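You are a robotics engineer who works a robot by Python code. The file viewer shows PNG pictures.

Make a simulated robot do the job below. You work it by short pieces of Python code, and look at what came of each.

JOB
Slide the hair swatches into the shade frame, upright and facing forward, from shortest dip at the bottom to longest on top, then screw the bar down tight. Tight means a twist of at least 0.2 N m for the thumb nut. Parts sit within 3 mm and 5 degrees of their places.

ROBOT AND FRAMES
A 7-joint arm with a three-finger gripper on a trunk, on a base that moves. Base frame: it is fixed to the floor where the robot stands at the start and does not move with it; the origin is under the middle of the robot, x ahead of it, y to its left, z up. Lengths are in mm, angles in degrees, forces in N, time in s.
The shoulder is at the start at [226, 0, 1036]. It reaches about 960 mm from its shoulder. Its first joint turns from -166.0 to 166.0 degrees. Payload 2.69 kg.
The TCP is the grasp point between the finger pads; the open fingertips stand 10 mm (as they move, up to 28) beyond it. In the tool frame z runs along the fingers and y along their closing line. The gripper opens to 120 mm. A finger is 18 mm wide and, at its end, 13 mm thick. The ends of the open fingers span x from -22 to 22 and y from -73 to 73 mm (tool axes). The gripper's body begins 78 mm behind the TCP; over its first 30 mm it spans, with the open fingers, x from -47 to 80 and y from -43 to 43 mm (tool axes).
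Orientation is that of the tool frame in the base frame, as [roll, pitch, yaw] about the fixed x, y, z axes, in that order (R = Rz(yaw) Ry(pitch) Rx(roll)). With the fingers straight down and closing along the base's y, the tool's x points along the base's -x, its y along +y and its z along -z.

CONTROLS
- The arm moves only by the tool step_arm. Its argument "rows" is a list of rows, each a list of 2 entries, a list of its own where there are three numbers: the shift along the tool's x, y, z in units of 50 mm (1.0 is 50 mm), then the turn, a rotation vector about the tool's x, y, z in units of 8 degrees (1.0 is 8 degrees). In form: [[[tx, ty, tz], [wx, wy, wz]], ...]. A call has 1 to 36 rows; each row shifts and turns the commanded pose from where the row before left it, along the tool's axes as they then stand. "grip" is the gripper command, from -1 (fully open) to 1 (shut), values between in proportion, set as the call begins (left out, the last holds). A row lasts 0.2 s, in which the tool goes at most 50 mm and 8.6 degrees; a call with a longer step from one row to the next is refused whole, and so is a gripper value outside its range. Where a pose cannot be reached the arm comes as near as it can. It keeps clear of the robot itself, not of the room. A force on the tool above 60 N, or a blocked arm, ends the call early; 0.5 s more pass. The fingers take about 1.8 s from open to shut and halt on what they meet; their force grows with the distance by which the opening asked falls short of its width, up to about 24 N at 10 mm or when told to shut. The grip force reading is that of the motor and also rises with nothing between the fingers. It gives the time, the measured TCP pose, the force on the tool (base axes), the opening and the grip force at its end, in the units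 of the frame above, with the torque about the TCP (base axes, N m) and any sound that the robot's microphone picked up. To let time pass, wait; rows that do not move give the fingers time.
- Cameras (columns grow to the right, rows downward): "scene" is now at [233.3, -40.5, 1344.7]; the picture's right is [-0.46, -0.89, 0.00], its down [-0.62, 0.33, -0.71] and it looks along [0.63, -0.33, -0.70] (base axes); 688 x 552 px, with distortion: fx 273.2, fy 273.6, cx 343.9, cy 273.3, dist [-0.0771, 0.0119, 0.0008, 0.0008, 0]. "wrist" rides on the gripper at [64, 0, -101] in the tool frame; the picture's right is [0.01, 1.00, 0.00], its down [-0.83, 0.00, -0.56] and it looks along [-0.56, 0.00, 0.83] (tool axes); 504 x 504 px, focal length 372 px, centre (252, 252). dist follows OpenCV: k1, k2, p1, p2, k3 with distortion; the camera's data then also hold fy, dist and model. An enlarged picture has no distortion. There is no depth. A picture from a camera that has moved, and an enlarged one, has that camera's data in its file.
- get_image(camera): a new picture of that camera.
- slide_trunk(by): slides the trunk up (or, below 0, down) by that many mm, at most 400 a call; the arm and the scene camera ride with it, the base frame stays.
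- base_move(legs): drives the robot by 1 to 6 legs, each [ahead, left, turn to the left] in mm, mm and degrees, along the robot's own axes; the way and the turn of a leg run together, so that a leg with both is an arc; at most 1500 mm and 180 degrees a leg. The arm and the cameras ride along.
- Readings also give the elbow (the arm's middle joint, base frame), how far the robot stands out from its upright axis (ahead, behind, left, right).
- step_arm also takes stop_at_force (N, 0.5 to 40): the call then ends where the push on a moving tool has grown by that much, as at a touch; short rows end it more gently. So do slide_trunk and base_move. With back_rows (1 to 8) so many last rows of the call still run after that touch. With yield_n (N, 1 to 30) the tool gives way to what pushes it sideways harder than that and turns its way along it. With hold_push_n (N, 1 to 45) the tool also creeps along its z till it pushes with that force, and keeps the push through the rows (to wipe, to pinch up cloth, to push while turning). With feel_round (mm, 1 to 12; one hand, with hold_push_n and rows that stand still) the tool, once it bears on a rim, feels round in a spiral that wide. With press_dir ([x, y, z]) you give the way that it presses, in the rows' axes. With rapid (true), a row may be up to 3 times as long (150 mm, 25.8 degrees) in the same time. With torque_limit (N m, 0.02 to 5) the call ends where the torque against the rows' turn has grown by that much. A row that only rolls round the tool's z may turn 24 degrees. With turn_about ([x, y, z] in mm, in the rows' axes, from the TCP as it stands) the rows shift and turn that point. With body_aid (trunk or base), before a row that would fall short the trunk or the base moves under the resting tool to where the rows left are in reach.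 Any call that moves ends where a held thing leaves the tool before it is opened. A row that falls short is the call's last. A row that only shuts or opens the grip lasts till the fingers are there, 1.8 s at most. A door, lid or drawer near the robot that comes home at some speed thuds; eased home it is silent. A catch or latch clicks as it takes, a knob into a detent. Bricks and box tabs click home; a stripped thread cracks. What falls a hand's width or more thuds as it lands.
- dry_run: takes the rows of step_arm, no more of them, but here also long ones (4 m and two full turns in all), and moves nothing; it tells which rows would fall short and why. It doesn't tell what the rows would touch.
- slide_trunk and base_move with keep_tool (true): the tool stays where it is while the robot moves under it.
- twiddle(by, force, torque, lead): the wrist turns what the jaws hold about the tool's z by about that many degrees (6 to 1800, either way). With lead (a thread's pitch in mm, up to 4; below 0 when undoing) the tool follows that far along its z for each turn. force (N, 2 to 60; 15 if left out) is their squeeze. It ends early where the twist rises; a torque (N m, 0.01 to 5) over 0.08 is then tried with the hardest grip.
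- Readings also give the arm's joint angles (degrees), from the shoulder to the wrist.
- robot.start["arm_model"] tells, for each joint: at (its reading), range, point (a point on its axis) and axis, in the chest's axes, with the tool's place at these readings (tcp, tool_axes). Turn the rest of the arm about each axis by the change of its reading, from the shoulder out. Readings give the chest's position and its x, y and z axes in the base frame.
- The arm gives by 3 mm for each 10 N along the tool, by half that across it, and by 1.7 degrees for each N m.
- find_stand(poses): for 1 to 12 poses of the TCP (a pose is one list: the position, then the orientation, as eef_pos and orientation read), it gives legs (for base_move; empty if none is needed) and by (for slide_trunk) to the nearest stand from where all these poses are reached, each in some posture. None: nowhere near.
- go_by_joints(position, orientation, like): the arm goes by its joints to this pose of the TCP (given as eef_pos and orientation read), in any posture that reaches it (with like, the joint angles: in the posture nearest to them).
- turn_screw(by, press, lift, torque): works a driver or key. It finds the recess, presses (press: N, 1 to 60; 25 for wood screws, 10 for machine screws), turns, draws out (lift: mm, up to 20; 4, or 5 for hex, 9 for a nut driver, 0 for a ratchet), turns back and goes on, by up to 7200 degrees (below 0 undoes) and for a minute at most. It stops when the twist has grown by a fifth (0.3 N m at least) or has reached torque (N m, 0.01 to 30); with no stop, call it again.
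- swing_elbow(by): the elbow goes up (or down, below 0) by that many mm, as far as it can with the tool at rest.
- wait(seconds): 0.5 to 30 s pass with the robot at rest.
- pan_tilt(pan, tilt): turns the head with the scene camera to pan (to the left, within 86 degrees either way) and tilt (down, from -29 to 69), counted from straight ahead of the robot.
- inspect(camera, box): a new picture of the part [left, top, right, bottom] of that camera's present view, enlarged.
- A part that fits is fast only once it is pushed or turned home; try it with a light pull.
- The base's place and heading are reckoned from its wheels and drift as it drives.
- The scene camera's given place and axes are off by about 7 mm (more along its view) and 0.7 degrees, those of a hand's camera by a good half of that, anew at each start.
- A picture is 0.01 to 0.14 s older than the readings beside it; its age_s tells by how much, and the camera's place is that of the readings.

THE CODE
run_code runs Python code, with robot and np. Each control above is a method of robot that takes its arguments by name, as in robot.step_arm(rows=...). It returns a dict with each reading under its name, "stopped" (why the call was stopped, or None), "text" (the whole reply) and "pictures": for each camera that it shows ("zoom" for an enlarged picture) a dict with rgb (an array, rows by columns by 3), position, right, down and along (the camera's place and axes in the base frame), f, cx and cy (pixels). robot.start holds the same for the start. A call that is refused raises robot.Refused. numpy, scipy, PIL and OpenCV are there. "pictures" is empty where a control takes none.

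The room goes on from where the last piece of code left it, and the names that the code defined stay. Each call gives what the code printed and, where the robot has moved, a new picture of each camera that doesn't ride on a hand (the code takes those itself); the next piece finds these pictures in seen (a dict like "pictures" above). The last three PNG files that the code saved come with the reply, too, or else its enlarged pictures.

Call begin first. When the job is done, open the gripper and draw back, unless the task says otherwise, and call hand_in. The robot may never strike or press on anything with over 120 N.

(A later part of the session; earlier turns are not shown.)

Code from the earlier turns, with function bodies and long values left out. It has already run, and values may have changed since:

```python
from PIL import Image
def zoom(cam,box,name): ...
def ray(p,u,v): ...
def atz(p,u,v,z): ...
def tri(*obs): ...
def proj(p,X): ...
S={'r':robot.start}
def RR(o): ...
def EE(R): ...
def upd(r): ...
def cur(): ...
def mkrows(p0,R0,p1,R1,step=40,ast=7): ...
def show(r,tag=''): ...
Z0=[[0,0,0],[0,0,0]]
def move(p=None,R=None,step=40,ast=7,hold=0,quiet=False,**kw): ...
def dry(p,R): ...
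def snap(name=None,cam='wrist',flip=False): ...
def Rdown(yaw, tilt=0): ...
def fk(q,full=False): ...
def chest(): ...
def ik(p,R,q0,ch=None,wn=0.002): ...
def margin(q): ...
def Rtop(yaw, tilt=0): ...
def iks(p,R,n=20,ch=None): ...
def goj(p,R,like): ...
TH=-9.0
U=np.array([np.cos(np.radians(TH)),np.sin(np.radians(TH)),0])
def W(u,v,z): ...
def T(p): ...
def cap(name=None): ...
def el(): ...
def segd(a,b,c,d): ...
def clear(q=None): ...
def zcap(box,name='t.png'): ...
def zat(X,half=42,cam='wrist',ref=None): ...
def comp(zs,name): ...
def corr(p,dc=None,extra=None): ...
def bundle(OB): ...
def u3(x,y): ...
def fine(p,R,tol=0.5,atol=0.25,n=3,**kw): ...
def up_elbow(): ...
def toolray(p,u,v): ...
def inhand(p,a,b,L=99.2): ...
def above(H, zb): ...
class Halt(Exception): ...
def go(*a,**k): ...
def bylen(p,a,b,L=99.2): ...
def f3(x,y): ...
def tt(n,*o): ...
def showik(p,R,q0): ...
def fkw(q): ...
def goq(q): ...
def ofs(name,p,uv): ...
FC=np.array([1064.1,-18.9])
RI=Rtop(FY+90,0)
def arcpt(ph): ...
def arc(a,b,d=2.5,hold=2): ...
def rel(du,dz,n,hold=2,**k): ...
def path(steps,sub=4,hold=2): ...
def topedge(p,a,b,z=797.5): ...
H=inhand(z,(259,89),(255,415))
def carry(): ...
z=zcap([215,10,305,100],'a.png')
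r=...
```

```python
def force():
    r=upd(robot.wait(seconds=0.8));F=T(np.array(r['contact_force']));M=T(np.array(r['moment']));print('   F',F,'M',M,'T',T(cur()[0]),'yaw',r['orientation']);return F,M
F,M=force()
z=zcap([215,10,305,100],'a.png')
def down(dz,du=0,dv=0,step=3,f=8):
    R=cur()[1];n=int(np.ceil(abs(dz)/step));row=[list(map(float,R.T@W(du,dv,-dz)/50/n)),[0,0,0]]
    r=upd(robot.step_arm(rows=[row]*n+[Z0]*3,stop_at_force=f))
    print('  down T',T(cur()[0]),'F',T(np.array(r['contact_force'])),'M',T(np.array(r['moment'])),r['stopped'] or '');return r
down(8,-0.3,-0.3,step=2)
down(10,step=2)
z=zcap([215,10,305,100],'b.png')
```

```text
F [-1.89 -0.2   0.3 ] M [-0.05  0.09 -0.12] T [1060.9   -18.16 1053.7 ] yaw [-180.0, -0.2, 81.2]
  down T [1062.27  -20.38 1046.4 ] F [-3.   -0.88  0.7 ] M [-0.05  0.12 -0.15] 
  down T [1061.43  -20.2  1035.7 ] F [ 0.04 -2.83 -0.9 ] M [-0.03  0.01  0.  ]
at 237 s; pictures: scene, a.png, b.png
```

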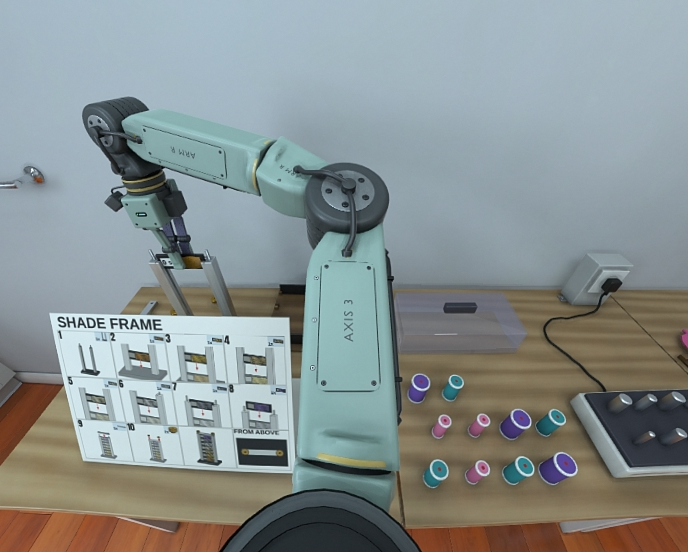

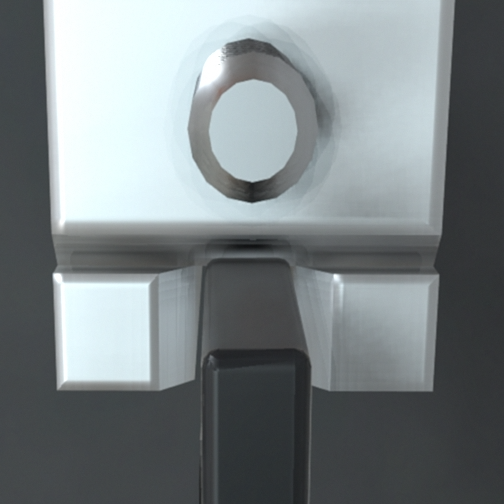

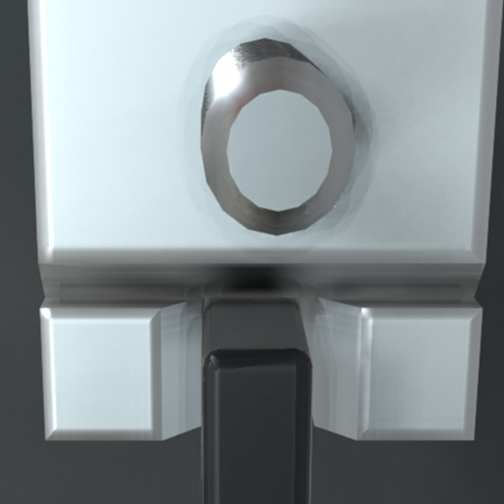

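```python
def slide_to(zt,seg=14):
    while cur()[0][2]>zt+1.5:
        F=T(np.array(S['r']['contact_force']));c=np.where(np.abs(F[:2])>0.9,0.25*F[:2],0)
        r=down(min(seg,cur()[0][2]-zt),c[0],c[1],step=3.5,f=6)
        if r['stopped']: return False
    return True
slide_to(985)
zs_=zoom('scene',[125,200,255,320],'b.png')
p=snap('a.png')
```

```text
down T [1060.52  -20.25 1021.9 ] F [-0.27 -0.24 -0.6 ] M [-0.01  0.03 -0.04] 
  down T [1061.81  -19.44 1006.8 ] F [-0.21  0.07 -0.1 ] M [-0.03  0.04 -0.01] 
  down T [1062.62  -20.72  992.8 ] F [-1.61  0.56 -0.4 ] M [ 0.05  0.05 -0.07] 
  down T [1060.71  -22.04  984.9 ] F [-0.33  0.15 -0.1 ] M [ 0.02  0.03 -0.04]
at 243 s; pictures: scene, b.png, a.png
```

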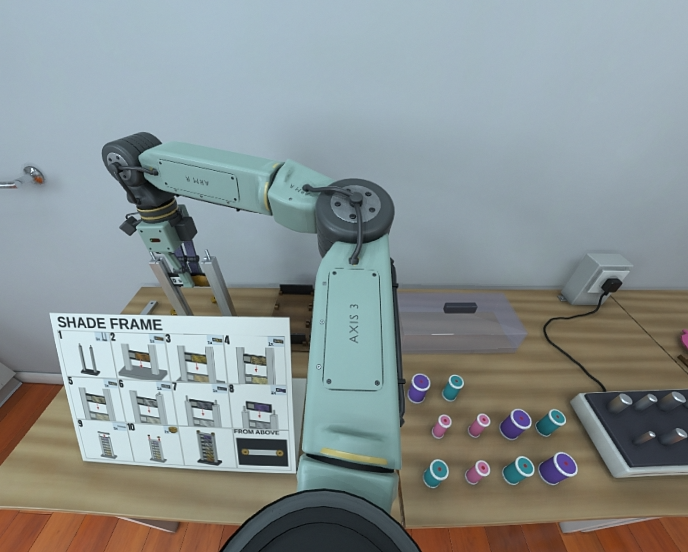

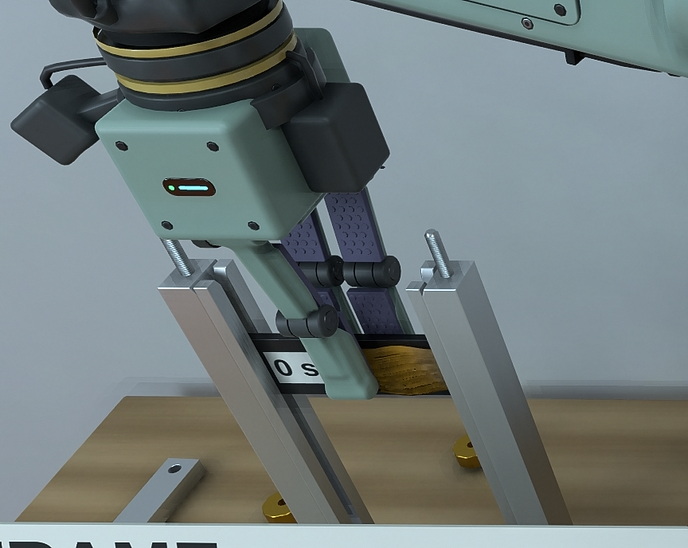

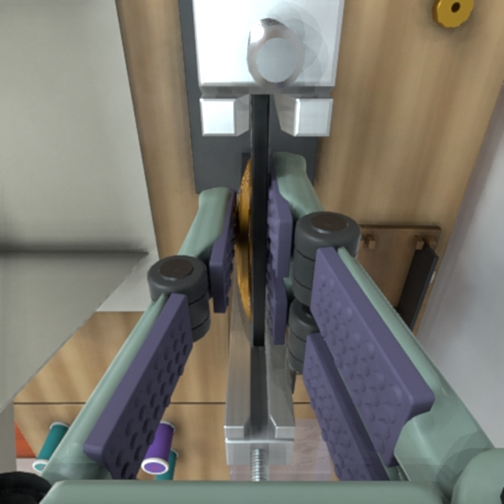

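```python
def atu(p,x,y,u):
    o,d=ray(p,x,y);return T(o+d*(u-o@U)/(d@U))
print('studR',atu(zs_,432,232,1064),'cam low corner',atu(zs_,66,165,1050),'cam left',atu(zs_,11,126,1050),'dark box low',atu(zs_,360,192,1045),atu(zs_,390,152,1080),'body low',atu(zs_,270,241,1020),atu(zs_,158,238,1020))
```

```text
studR [1064.    -68.04 1046.74] cam low corner [1050.    62.8 1090.5] cam left [1050.     75.21 1108.8 ] dark box low [1045.    -56.64 1080.24] [1080.    -53.81 1078.28] body low [1020.    -28.77 1073.2 ] [1020.     15.46 1074.81]
at 243 s; pictures: none, as the robot has not moved
```

```python
ok=slide_to(958,seg=10)
zs_=zoom('scene',[125,200,255,320],'b.png')
def snd(r):
    for l in r['text'].split('\n'):
        if any(k in l for k in('sound','heard','thud','click')): print('   >>',l)
if ok:
    r=upd(robot.step_arm(rows=[Z0,Z0,Z0],grip=0.65));show(r);snd(r)
    p=snap('a.png')
```

```text
down T [1061.18  -20.55  973.9 ] F [ 0.5  -0.63 -0.5 ] M [ 0.01 -0.01 -0.01] 
  down T [1061.78  -19.85  965.9 ] F [0.48 0.18 0.8 ] M [-0.02  0.01  0.01] 
  down T [1061.84  -20.24  957.3 ] F [-0.36  0.35  0.1 ] M [-0.03 -0.   -0.04] 
 t 248.2 pos [1045.6, -186.1, 957.3] ori [179.6, -0.1, 81.2] F [0.1, -0.4, 1.1] M [0.01, 0.01, 0.03] w 21.2 gf 0.0
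at 248 s; pictures: scene, b.png, a.png
```

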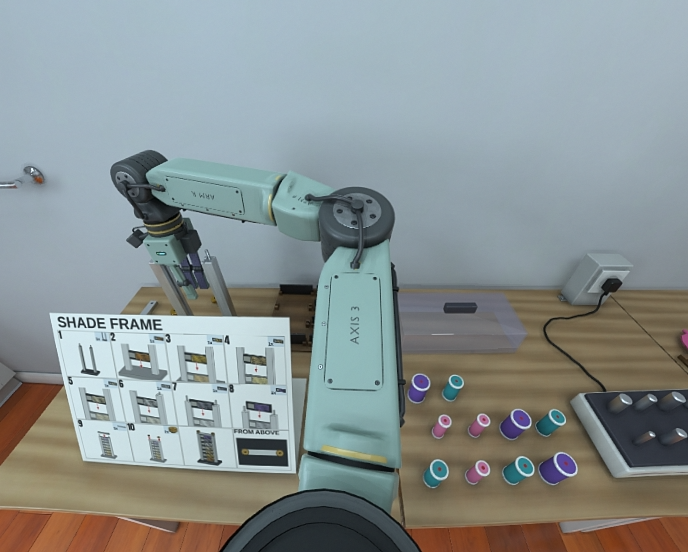

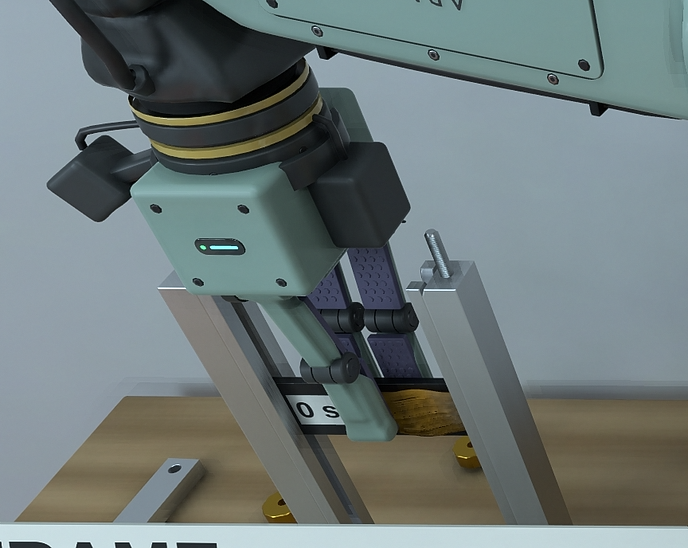

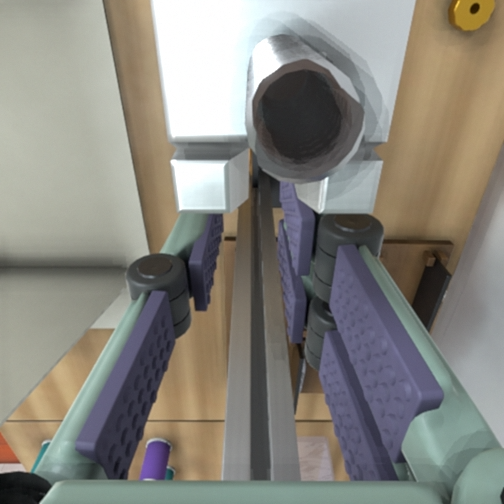

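```python
print(r['text'])
p0,R0=cur()
go(np.r_[p0[:2],1030],R0,step=12,stop_at_force=6)
go(np.r_[p0[:2],1095],R0,step=25)
go(W(1165,-40,1090),Rtop(TH,0),grip=0,hold=1)
go(W(1175,-19,1010),Rtop(TH,0),hold=2);el();print(clear())
p=snap('a.png')
z=zat(W(1064,-19,800),80,ref=p);Image.fromarray(z['rgb']).save('b.png')
```

```text
time: 248.2
eef_pos: [1045.6, -186.1, 957.3]
orientation: [179.6, -0.1, 81.2]
contact_force: [0.1, -0.4, 1.1]
mean force: [-0.01, 0.07, 0.09]
moment: [0.01, 0.01, 0.03]
grip_width: 21.2
finger_force: 0.0
joint angles: [10.0, 108.5, -85.9, 86.3, -72.1, 94.9, -12.7]
elbow: [882.0, -508.6, 1150.6]
joints allow a turn about the tool's z of: [190.0, -160.0]
trunk travel left (down, up): [-610.0, 3.0]
robot x, y, heading: [325.3, -391.3, -9.4]
stands out: [720.0, 306.0, 405.0, 306.0]
chest position: [449.4, -413.0, 1032.4]
chest axes: [[0.987, -0.1606, 0.0], [0.1606, 0.987, 0.0], [0.0, 0.0, 1.0]]
head pan, tilt: [0.0, 40.0]
q [-3.8, 113.3, -97.4, 49.2, -67.7, 99.6, 53.2] elbow [ 936.83 -282.53 1170.4 ]
{'board': (149, 256), 'postR': (174, 124), 'postL': (220, 125)}
at 257 s; pictures: scene, a.png, b.png
```

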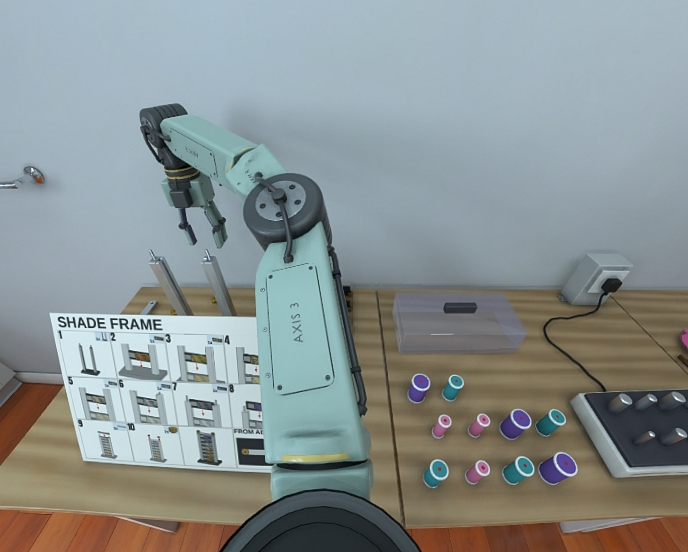

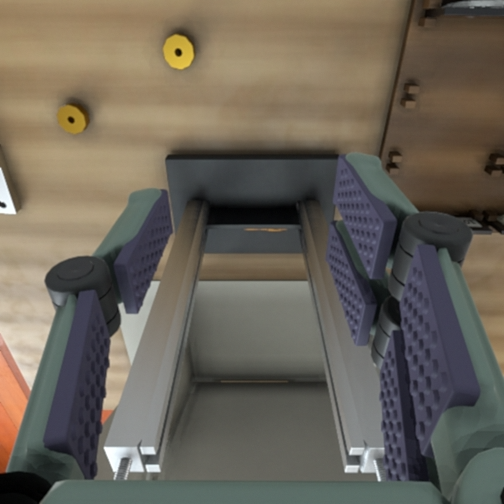

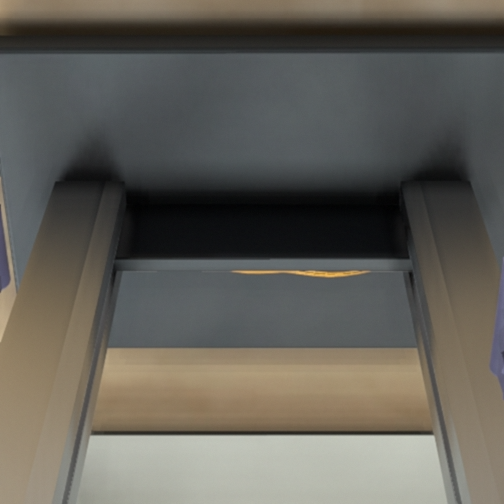

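```python
go(W(1165,-40,1100),Rtop(TH,0))
go(W(1160,-280,1100),Rtop(TH,20),grip=0.97)
go(W(1215,-310,1060),Rtop(TH,60),hold=2)
r=move(W(1285,-310,1060),Rtop(TH,60),step=2,stop_at_force=2.5)
print(T(cur()[0]),'wall u about',T(cur()[0])[0]+25.5*np.sin(np.radians(60))+20*0.5)
r=upd(robot.wait(seconds=0.5));show(r)
go(W(1190,-310,1060),Rtop(TH,40),step=20,grip=0.5)
```

```text
t 267.1 pos [1200.0, -502.8, 1060.5] ori [179.6, -59.9, -8.6] F [-0.6, 0.4, -0.2] M [-0.02, 0.01, -0.04] w 0.0 gf 19.4 STOP:stopped in row 26: the force on the tool changed by as much as was asked; the commanded pose now lies on the row's line, as far along as the tool got
[1263.88 -308.89 1060.5 ] wall u about 1295.9649055328964
 t 267.6 pos [1200.0, -502.8, 1060.5] ori [179.6, -59.9, -8.5] F [-0.9, -0.2, -0.1] M [-0.02, 0.01, -0.02] w 0.0 gf 19.6
at 269 s; pictures: scene
```

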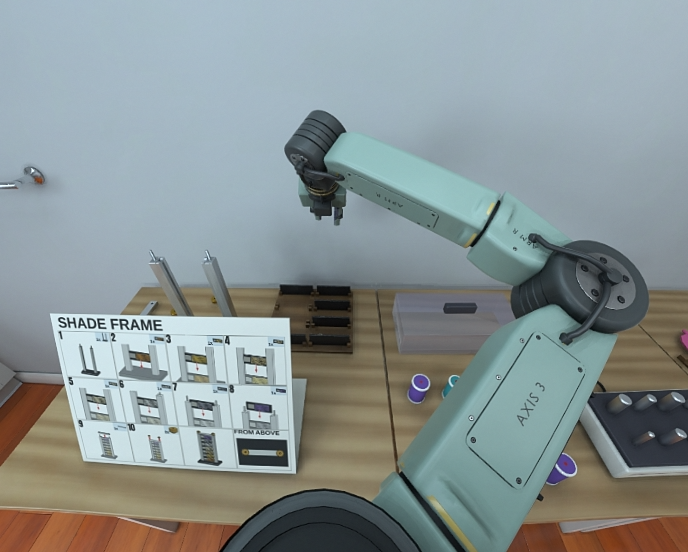

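```python
go(W(1172,-260,945),Rtop(TH,3),grip=-1,hold=3);el()
p=cap();F1=zcap([40,0,464,340],'a.png')
```

```text
q [36.1, 101.9, -81.2, 85.9, -81.2, 97.9, 51.1] elbow [ 909.79 -518.97 1111.8 ]
at 271 s; pictures: scene, a.png
```

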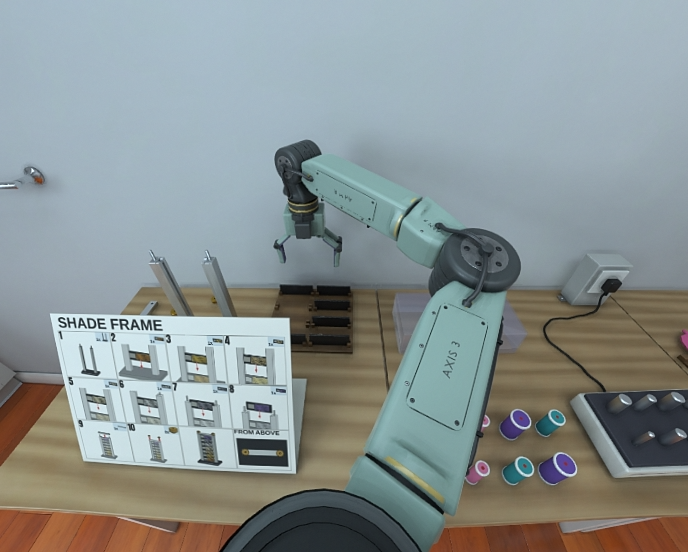

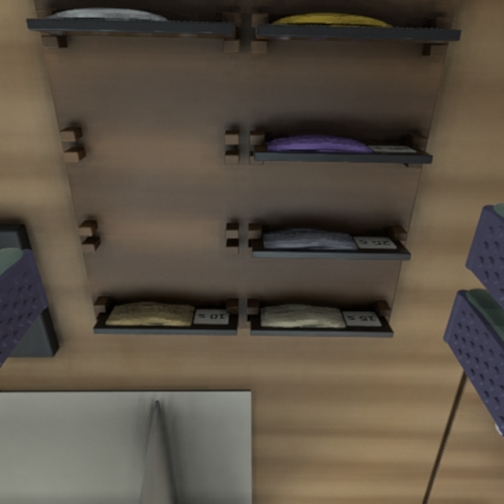

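```python
for k,(a,b) in dict(silver=((27,25),(234,31)),gold=((257,32),(460,36)),violet=((255,157),(431,160)),grey=((253,254),(410,257)),blond=((94,331),(237,332)),pale=((252,333),(392,334))).items():
    print(k,end=' ');topedge(F1,a,b)
L=T(atz(corr(F1),232,234,776.5));print('lug',L)
RP=Rtop(TH-90,0)
go(W(1130,-250,930),RP,grip=0.4,hold=2)
uc=L[0]-6+0
go(W(uc,L[1]+1,840),RP,step=25,hold=3)
r=move(W(uc,L[1]+1,793),RP,step=5,hold=2,stop_at_force=3)
z=zcap([100,0,420,420],'a.png')
```

```text
silver edge centre [1233.29 -205.19  797.5 ] len 100.2 ang -1.19
gold edge centre [1231.25 -316.27  797.5 ] len 99.6 ang -0.73
violet edge centre [1171.66 -315.2   797.5 ] len 98.5 ang -0.75
grey edge centre [1112.15 -314.51  797.5 ] len 98.7 ang -1.03
blond edge centre [1053.88 -204.83  797.5 ] len 99.1 ang -0.34
pale edge centre [1052.46 -313.58  797.5 ] len 97.6 ang -0.35
lug [1117.73 -251.35  776.5 ]
 t 278.5 pos [1057.2, -421.8, 793.0] ori [179.9, 0.0, -99.0] F [0.0, 0.1, 0.2] M [0.03, 0.0, 0.01] w 35.5 gf 0.1
at 279 s; pictures: scene, a.png
```

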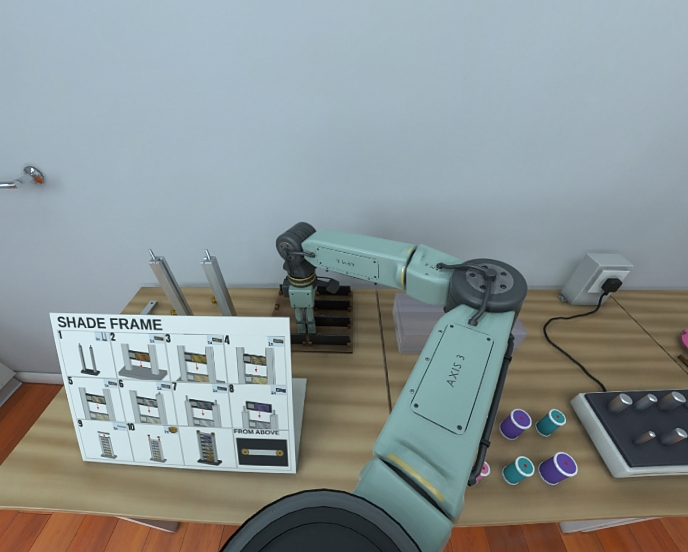

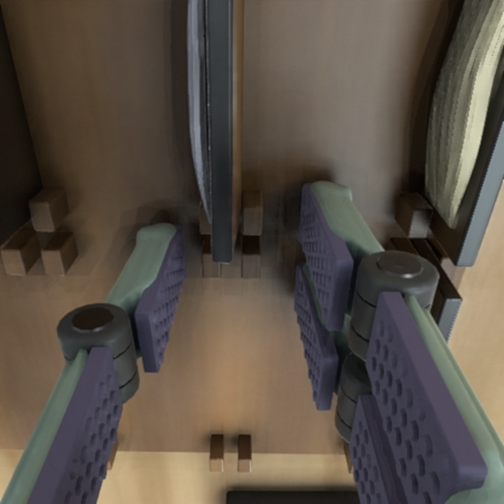

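```python
rel(-22,0,11,stop_at_force=8)
rel(5,0,2,0)
p0,R0=cur();go(p0+[0,0,60],R0,step=15)
go(W(1160,-316,900),RP,step=25,grip=0.5,hold=3)
p=cap();F2=zcap([0,0,504,330],'a.png')
```

```text
t 281.3 pos [1036.7, -419.6, 793.1] ori [-179.9, 0.1, -99.1] F [1.6, -0.2, -0.4] M [-0.02, -0.06, 0.03] w 36.0 gf 1.2 
   T [1089.58 -252.26  793.1 ]
 t 282.2 pos [1041.0, -421.3, 792.7] ori [-180.0, 0.0, -99.0] F [-0.3, 0.2, 0.2] M [0.0, -0.02, -0.03] w 35.6 gf 0.1 
   T [1094.09 -253.26  792.7 ]
at 286 s; pictures: scene, a.png
```

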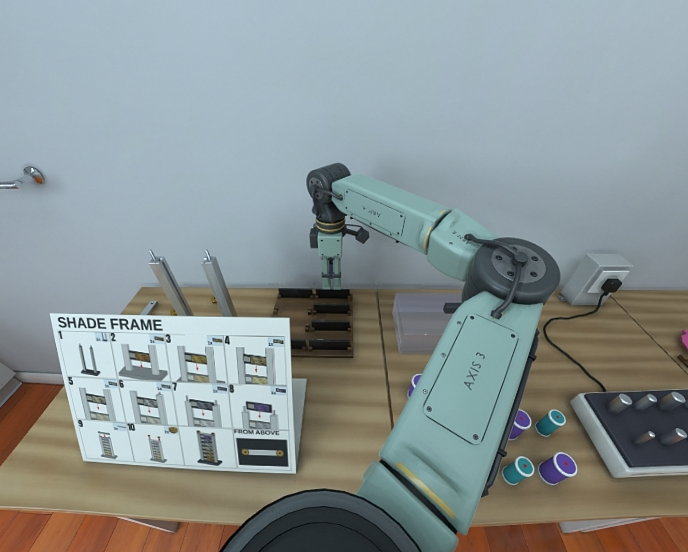

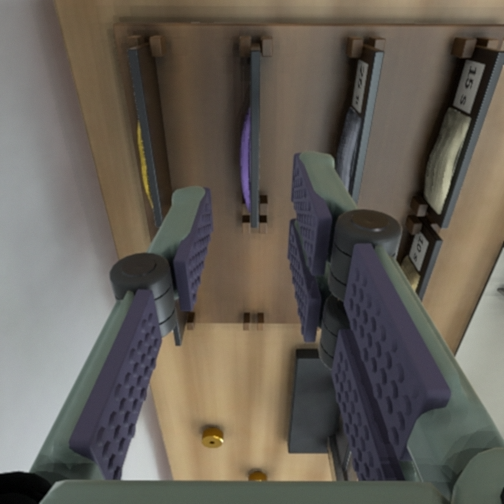

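```python
cv,av=topedge(F2,(255.5,52),(255,228))
cp,ap=topedge(F2,(498,59),(446,226))
print(T(atz(corr(F2),132,50,797.5)))
ROW=59.7
def over(c,ang,z=835):
    global RP
    RP=Rtop(TH+ang-90,0)
    go(W(c[0]+3,c[1],max(z,min(cur()[0][2],900))),RP,step=30,grip=0.5,hold=1)
    go(W(c[0]+3,c[1],z),RP,step=20,hold=3)
    return zcap([130,0,380,420],'a.png')
z=over(cv+[ROW,0,0],av);el();print(T(cur()[0]),S['r']['stands out'])
zs_=zoom('scene',[270,170,400,320],'b.png')
```

```text
edge centre [1158.39 -311.89  797.5 ] len 99.2 ang 0.17
edge centre [1038.42 -311.42  797.5 ] len 94.4 ang 1.22
[1218.75 -362.26  797.5 ]
q [34.9, 97.5, -94.1, 74.9, -81.7, 88.0, 129.1] elbow [ 920.3  -513.76 1078.6 ]
[1221.47 -312.77  835.3 ] [890.0, 306.0, 306.0, 306.0]
at 289 s; pictures: scene, a.png, b.png
```

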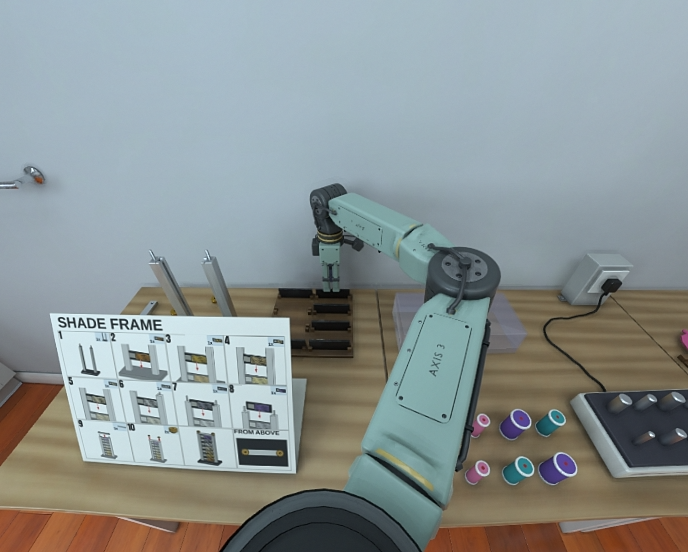

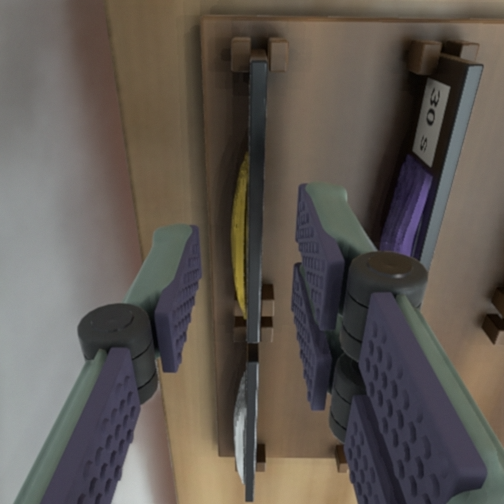

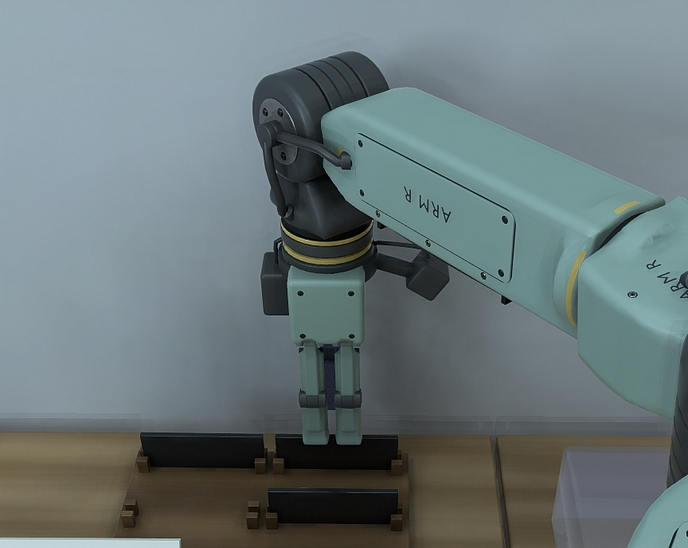

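```python
def pick(c,ang):
    global RP
    RP=Rtop(TH+ang-90,0)
    r=move(W(c[0]+2.6,c[1],799),RP,step=5,hold=3,stop_at_force=4)
    if r['stopped']: raise Halt('descent')
    r=upd(robot.step_arm(rows=[Z0,Z0],grip=1));show(r)
    if not 9.5<r['grip_width']<13: raise Halt('width')
    p0,R0=cur()
    go(p0+[0,0,20],R0,step=5,stop_at_force=8)
    go(p0+[0,0,52],R0,step=10,hold=2);show(S['r'])
    return zcap([130,0,380,420],'a.png')
c,ang=topedge(z,(259,61),(253,342))
z=pick(c,ang)
```

```text
edge centre [1218.4  -313.63  797.5 ] len 99.3 ang -0.13
 t 290.9 pos [1156.2, -499.6, 797.4] ori [180.0, -0.1, -99.7] F [-0.1, -0.1, -0.4] M [-0.01, 0.0, -0.01] w 29.6 gf 0.0 
 t 292.1 pos [1156.2, -499.6, 797.5] ori [180.0, -0.1, -99.7] F [-0.2, -0.4, 0.3] M [0.0, 0.01, -0.02] w 11.1 gf 24.2 
 t 294.6 pos [1156.6, -499.7, 850.6] ori [180.0, -0.1, -99.7] F [0.3, -0.3, -0.2] M [-0.01, 0.02, -0.01] w 11.1 gf 24.0
at 295 s; pictures: scene, a.png
```

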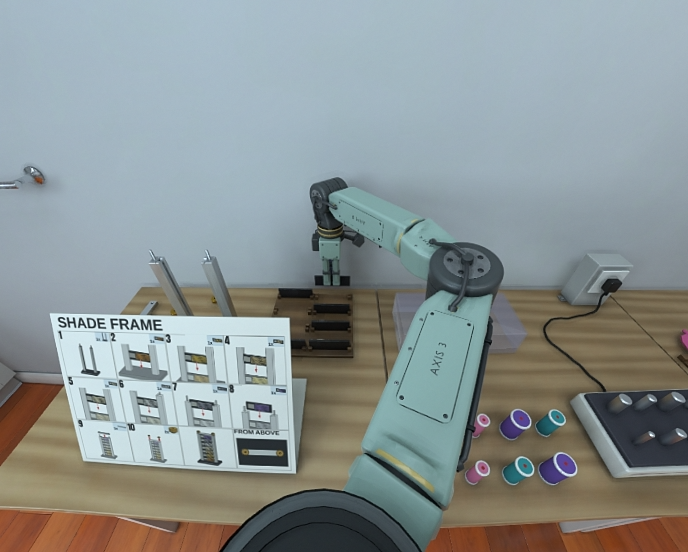

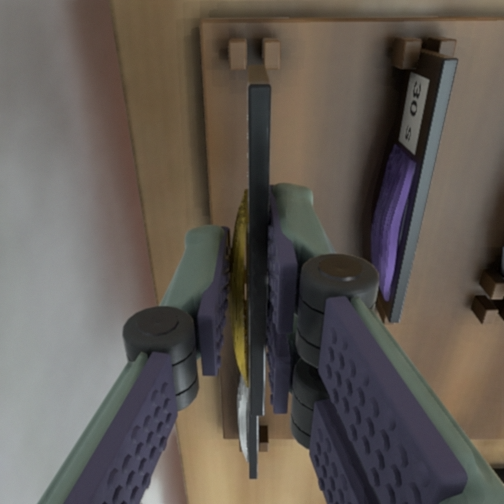

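```python
FC=np.array([1063.7,-20.0])
def hand(z,a):
    o,d=toolray(z,*a);P=o+d*(1.0-o[2])/d[2];H=np.array([P[0]-49.6,2.3,1.0]);print('H',H,'y seen',P[1].round(2));return H
def tohover(H):
    carry()
    go(above(H,1092),RI,step=15,hold=4)
    go(above(H,1065),RI,step=8,hold=4,stop_at_force=4);print(T(cur()[0]),'aim',T(above(H,1065)),EE(cur()[1]))
    z=zcap([215,10,305,100],'a.png')
    zoom('scene',[140,225,230,280],'b.png');return z
H=hand(z,(259,86))
zh=tohover(H)
```

```text
H [1.29 2.3  1.  ] y seen 1.44
[1062.42  -19.44 1064.8 ] aim [1061.41  -21.3  1065.  ] [180.   -0.2  81.2]
at 312 s; pictures: scene, a.png, b.png
```

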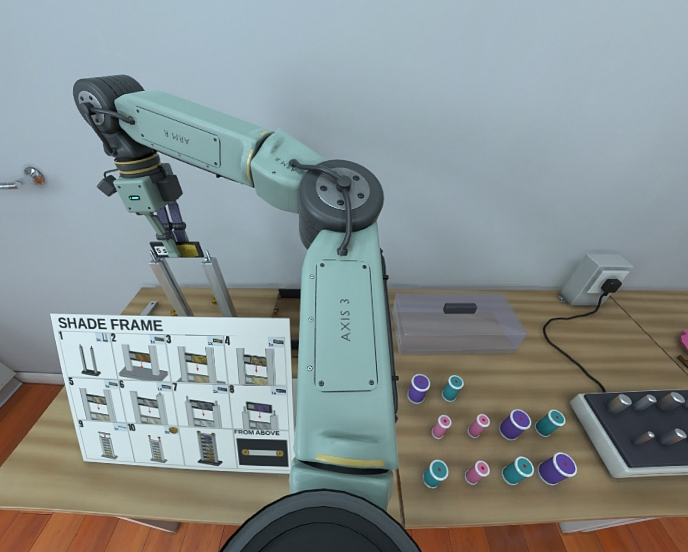

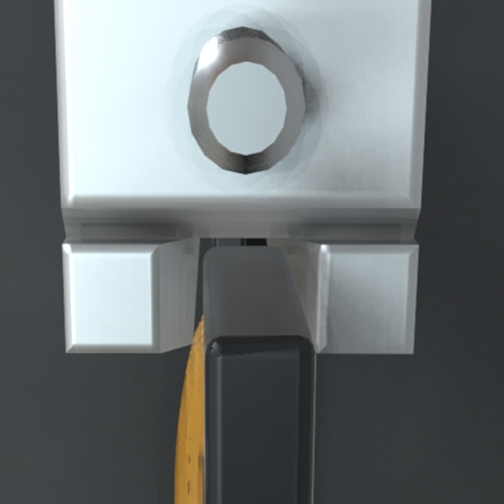

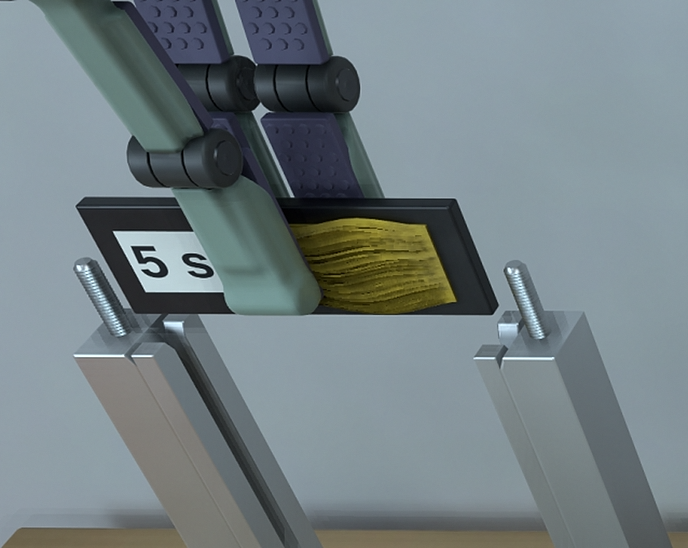

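```python
def insert(du,dv,zt):
    R=cur()[1]
    upd(robot.step_arm(rows=[[list(map(float,R.T@W(du,dv,0)/50)),[0,0,0]],Z0]))
    r=down(16,step=2,f=8)
    if r['stopped']: return False
    return slide_to(zt)
def release():
    r=upd(robot.step_arm(rows=[Z0,Z0,Z0],grip=0.65));show(r);snd(r)
    p0,R0=cur()
    if p0[2]<1030: go(np.r_[p0[:2],1035],R0,step=12,stop_at_force=6)
    go(np.r_[p0[:2],1095],R0,step=25,hold=1)
if insert(-0.8,-1.0,959):
    release()
    go(W(1160,-30,1092),Rtop(TH,0),grip=0,hold=2)
    p=snap('a.png');z=zat(W(1064,-19,830),80,ref=p);Image.fromarray(z['rgb']).save('b.png')
```

```text
down T [1060.07  -21.23 1048.2 ] F [ 0.92 -0.06  0.2 ] M [ 0.04 -0.06 -0.02] 
  down T [1060.4   -20.77 1035.7 ] F [ 0.41 -0.04 -0.5 ] M [ 0.02 -0.01 -0.03] 
  down T [1061.48  -19.89 1021.2 ] F [-0.34  0.25  0.1 ] M [ 0.    0.   -0.08] 
  down T [1061.54  -20.29 1007.3 ] F [-0.37  0.45 -0.9 ] M [ 0.01 -0.06 -0.09] 
  down T [1062.04  -21.52  993.7 ] F [-0.02  0.1  -0.1 ] M [-0.04 -0.02 -0.07] 
  down T [1061.46  -20.4   980.6 ] F [ 0.33 -0.15  0.4 ] M [ 0.01  0.   -0.08] 
  down T [1062.22  -20.08  965.9 ] F [-2.12  1.89  1.3 ] M [ 0.04  0.03 -0.07] 
  down T [1062.22  -21.39  958.4 ] F [-0.49 -0.08  0.1 ] M [ 0.   -0.02 -0.06] 
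 t 326.5 pos [1045.8, -187.3, 958.4] ori [-179.8, 0.3, 81.5] F [-0.7, -1.3, -1.2] M [0.01, -0.03, 0.0] w 21.2 gf 0.0
at 334 s; pictures: scene, a.png, b.png
```

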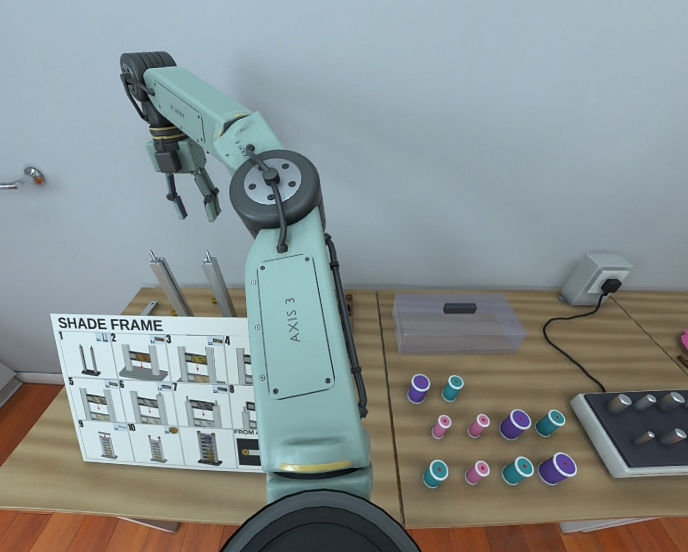

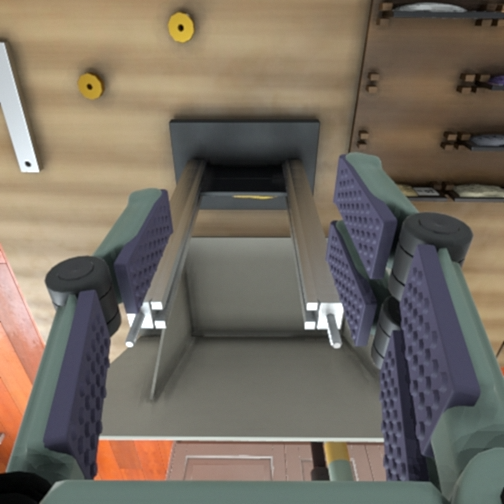

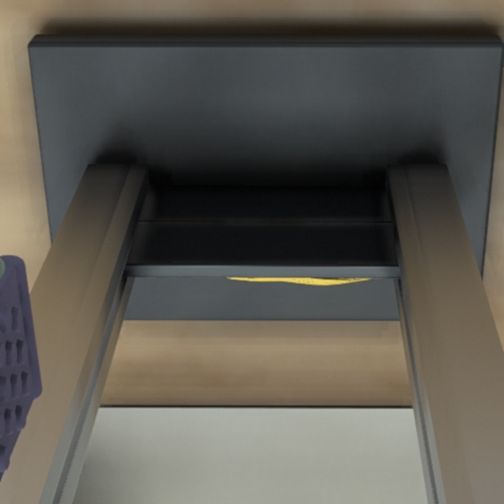

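```python
for y in(186,221,265): print(atu(corr(z),262,y,1066))
def toRack():
    go(W(1130,-200,1092),Rtop(TH-40,0),step=35)
    go(W(1130,-250,900),Rtop(TH-90,0),step=30,grip=0.5)
toRack()
go(W(1042,-203,900),Rtop(TH-90,0),step=25,hold=1);up_elbow()
z=over([1039.5,-203],0.0);el();print(clear())
```

```text
[1066.    -18.46  771.75]
[1066.    -19.48  805.93]
[1066.    -20.58  843.04]
q [39.0, 108.8, -97.1, 113.2, -74.8, 76.6, 160.9] elbow [ 893.71 -524.86 1145.3 ]
{'board': (110, 123), 'postR': (133, 132), 'postL': (242, 241)}
at 342 s; pictures: scene, a.png
```

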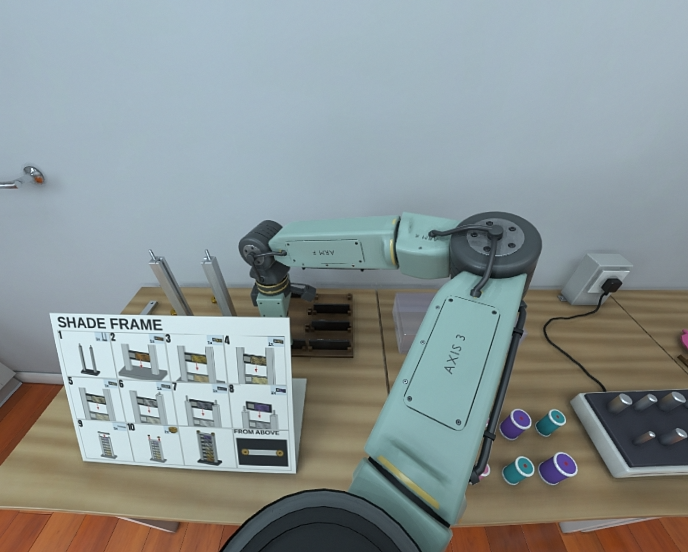

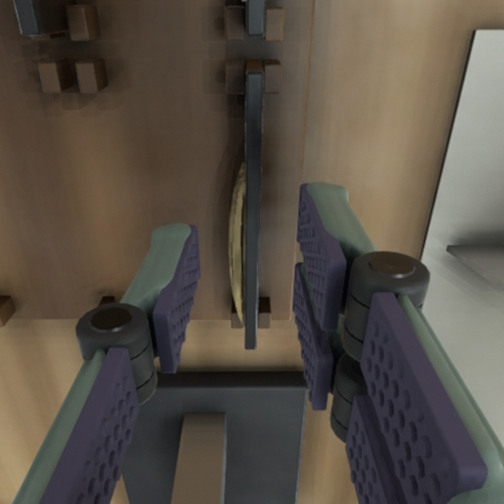

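```python
c,ang=topedge(z,(254,73),(250.5,349))
up_elbow()
z=pick(c,ang);print(clear())
```

```text
edge centre [1039.62 -203.8   797.5 ] len 99.6 ang -0.39
 t 345.9 pos [999.1, -364.1, 799.9] ori [-179.9, 0.0, -99.5] F [-0.3, -0.8, -0.1] M [-0.01, -0.01, -0.02] w 30.4 gf 0.1 
 t 347.1 pos [998.7, -364.0, 800.0] ori [-179.9, 0.0, -99.6] F [-1.6, 0.2, -0.9] M [0.02, 0.03, -0.08] w 11.2 gf 24.1 
 t 349.6 pos [997.7, -363.0, 850.9] ori [-179.9, 0.0, -99.5] F [0.2, 1.0, -0.9] M [0.02, 0.02, -0.01] w 11.2 gf 23.2 
{'board': (121, 124), 'postR': (136, 131), 'postL': (243, 240)}
at 350 s; pictures: scene, a.png
```

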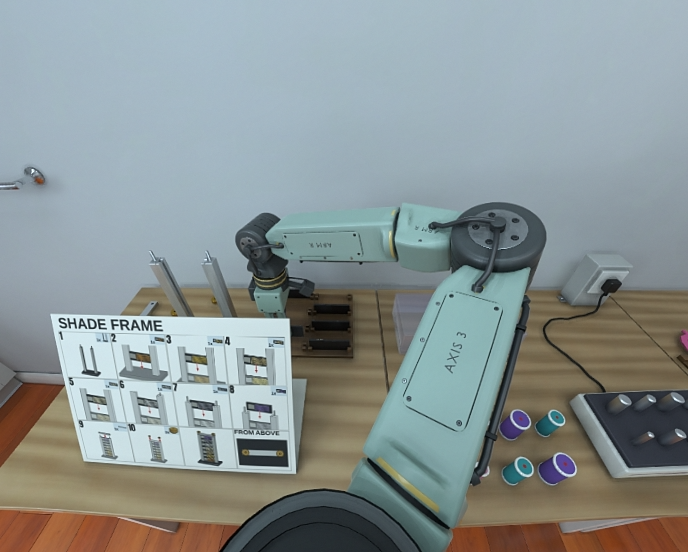

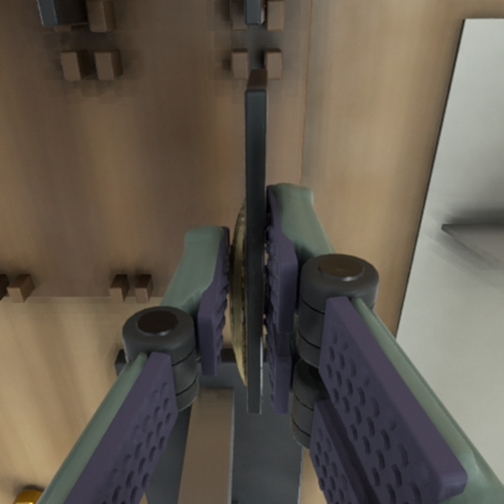

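```python
H=hand(z,(256,90))
zh=tohover(H)
```

```text
H [-0.19  2.3   1.  ] y seen 0.7
[1062.32  -19.46 1067.  ] aim [1061.4   -19.82 1065.  ] [179.7   0.2  81.3]
at 367 s; pictures: scene, a.png, b.png
```

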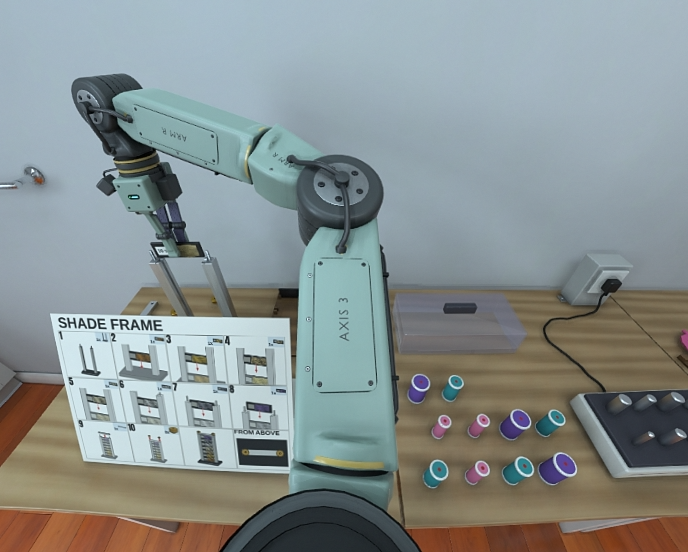

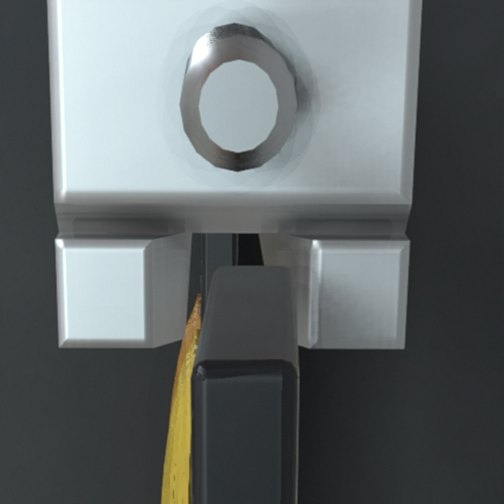

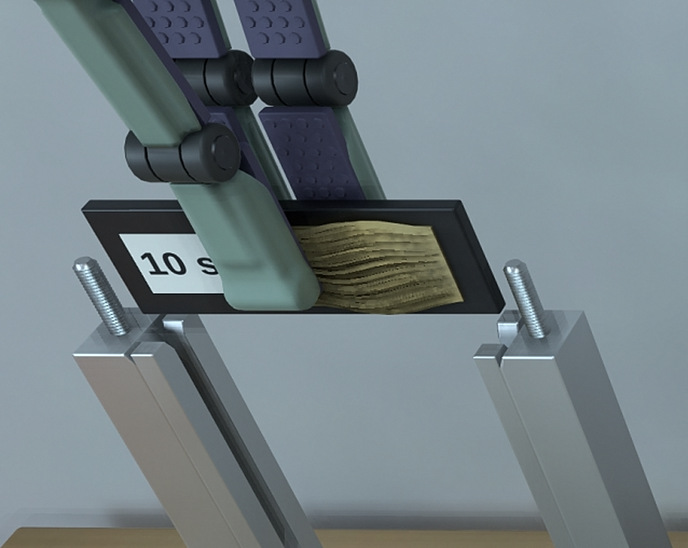

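```python
def check(zc):
    go(W(1160,-30,1092),Rtop(TH,0),grip=0,hold=2)
    p=snap();z=zat(W(1064,-19,zc),100,ref=p);Image.fromarray(z['rgb']).save('b.png');return z
if insert(-1.1,0.5,959):
    release();zc_=check(850)
    toRack()
    z=over([1039.3,-313],-0.2)
```

```text
down T [1061.28  -18.61 1048.7 ] F [-0.69 -1.42 -1.2 ] M [-0.04 -0.02 -0.01] 
  down T [1061.24  -19.02 1036.1 ] F [-0.45 -0.98  0.5 ] M [-0.03  0.02 -0.04] 
  down T [1061.66  -19.76 1021.7 ] F [ 1.52 -0.67 -0.3 ] M [-0.01 -0.02 -0.05] 
  down T [1061.26  -20.43 1007.  ] F [ 0.52 -0.73  0.5 ] M [-0.01 -0.02 -0.04] 
  down T [1060.57  -19.23  994.  ] F [-0.46  0.33 -0.9 ] M [ 0.01  0.03 -0.02] 
  down T [1060.47  -19.24  979.9 ] F [ 0.21 -0.68 -0.3 ] M [ 0.    0.   -0.03] 
  down T [1061.52  -18.87  966.4 ] F [-3.1   0.42 -0.2 ] M [-0.04  0.11 -0.15] 
  down T [1060.91  -17.55  957.3 ] F [2.86 0.45 0.5 ] M [ 0.03  0.   -0.12] 
 t 381.6 pos [1043.9, -184.7, 958.4] ori [179.7, 0.2, 81.0] F [0.5, -0.1, 0.8] M [-0.01, 0.02, -0.01] w 21.4 gf 0.0
at 396 s; pictures: scene, b.png, a.png
```

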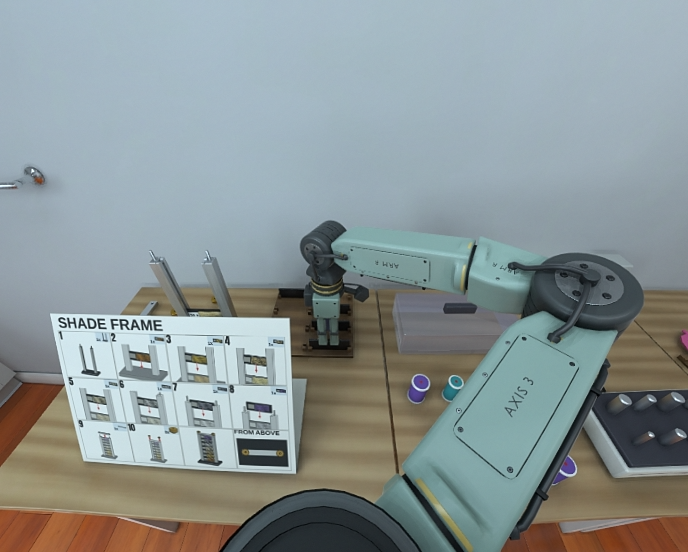

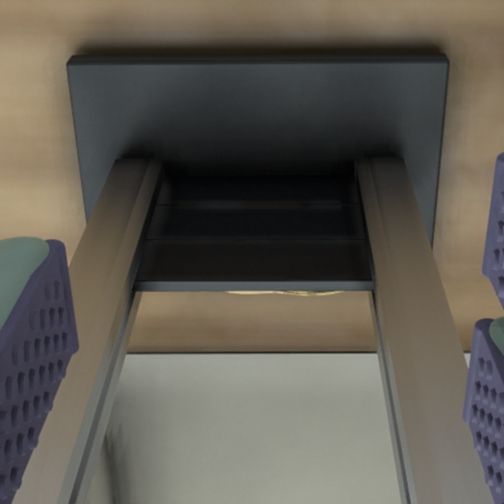

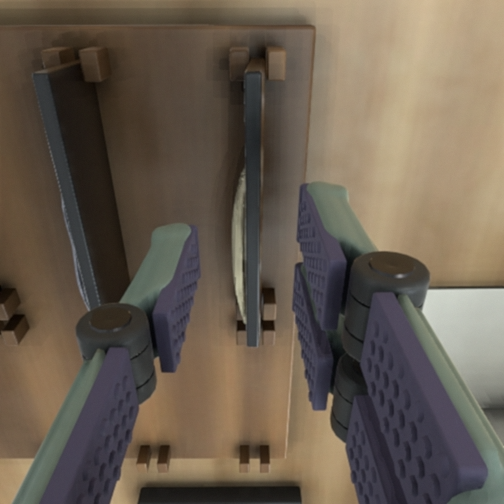

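```python
print(atu(corr(zc_),252,282,1066))
c,ang=topedge(z,(253.5,72),(252.5,346))
z=pick(c-[0.5,0,0],ang*0.5)
```

```text
[1066.    -18.24  879.85]
edge centre [1040.62 -311.59  797.5 ] len 99.2 ang -0.27
 t 398.9 pos [983.3, -472.4, 798.4] ori [179.9, -0.3, -99.1] F [0.8, 0.1, 0.7] M [0.02, 0.0, -0.01] w 30.5 gf 0.1 
 t 400.1 pos [983.1, -472.4, 798.3] ori [179.9, -0.3, -99.1] F [-0.8, -0.1, -0.4] M [0.0, 0.02, -0.05] w 11.0 gf 24.1 
 t 403.3 pos [983.8, -471.2, 851.4] ori [179.9, -0.3, -99.1] F [-0.1, 0.0, -0.1] M [-0.01, 0.02, 0.04] w 11.0 gf 23.9
at 403 s; pictures: scene, a.png
```

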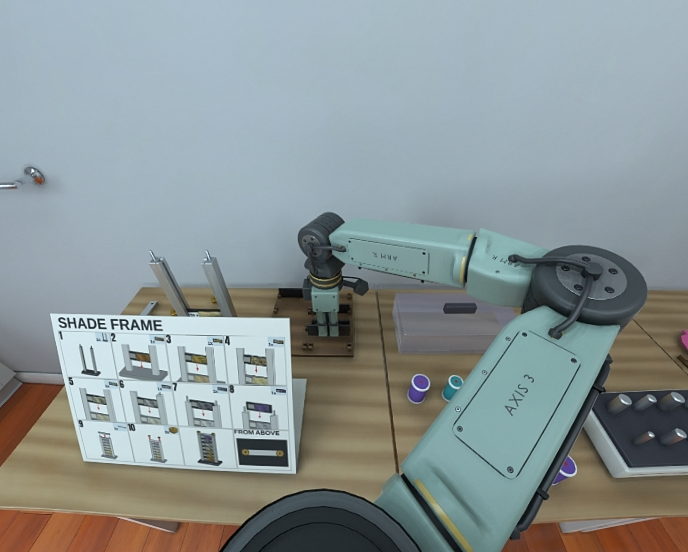

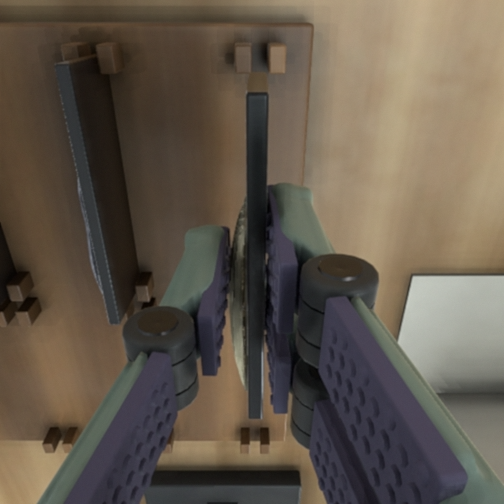

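```python
H=hand(z,(257,94))
zh=tohover(H)
```

```text
H [0.57 2.3  1.  ] y seen 1.47
[1062.83  -22.01 1063.7 ] aim [1061.4   -20.59 1065.  ] [-179.6   -0.2   81.4]
at 420 s; pictures: scene, a.png, b.png
```

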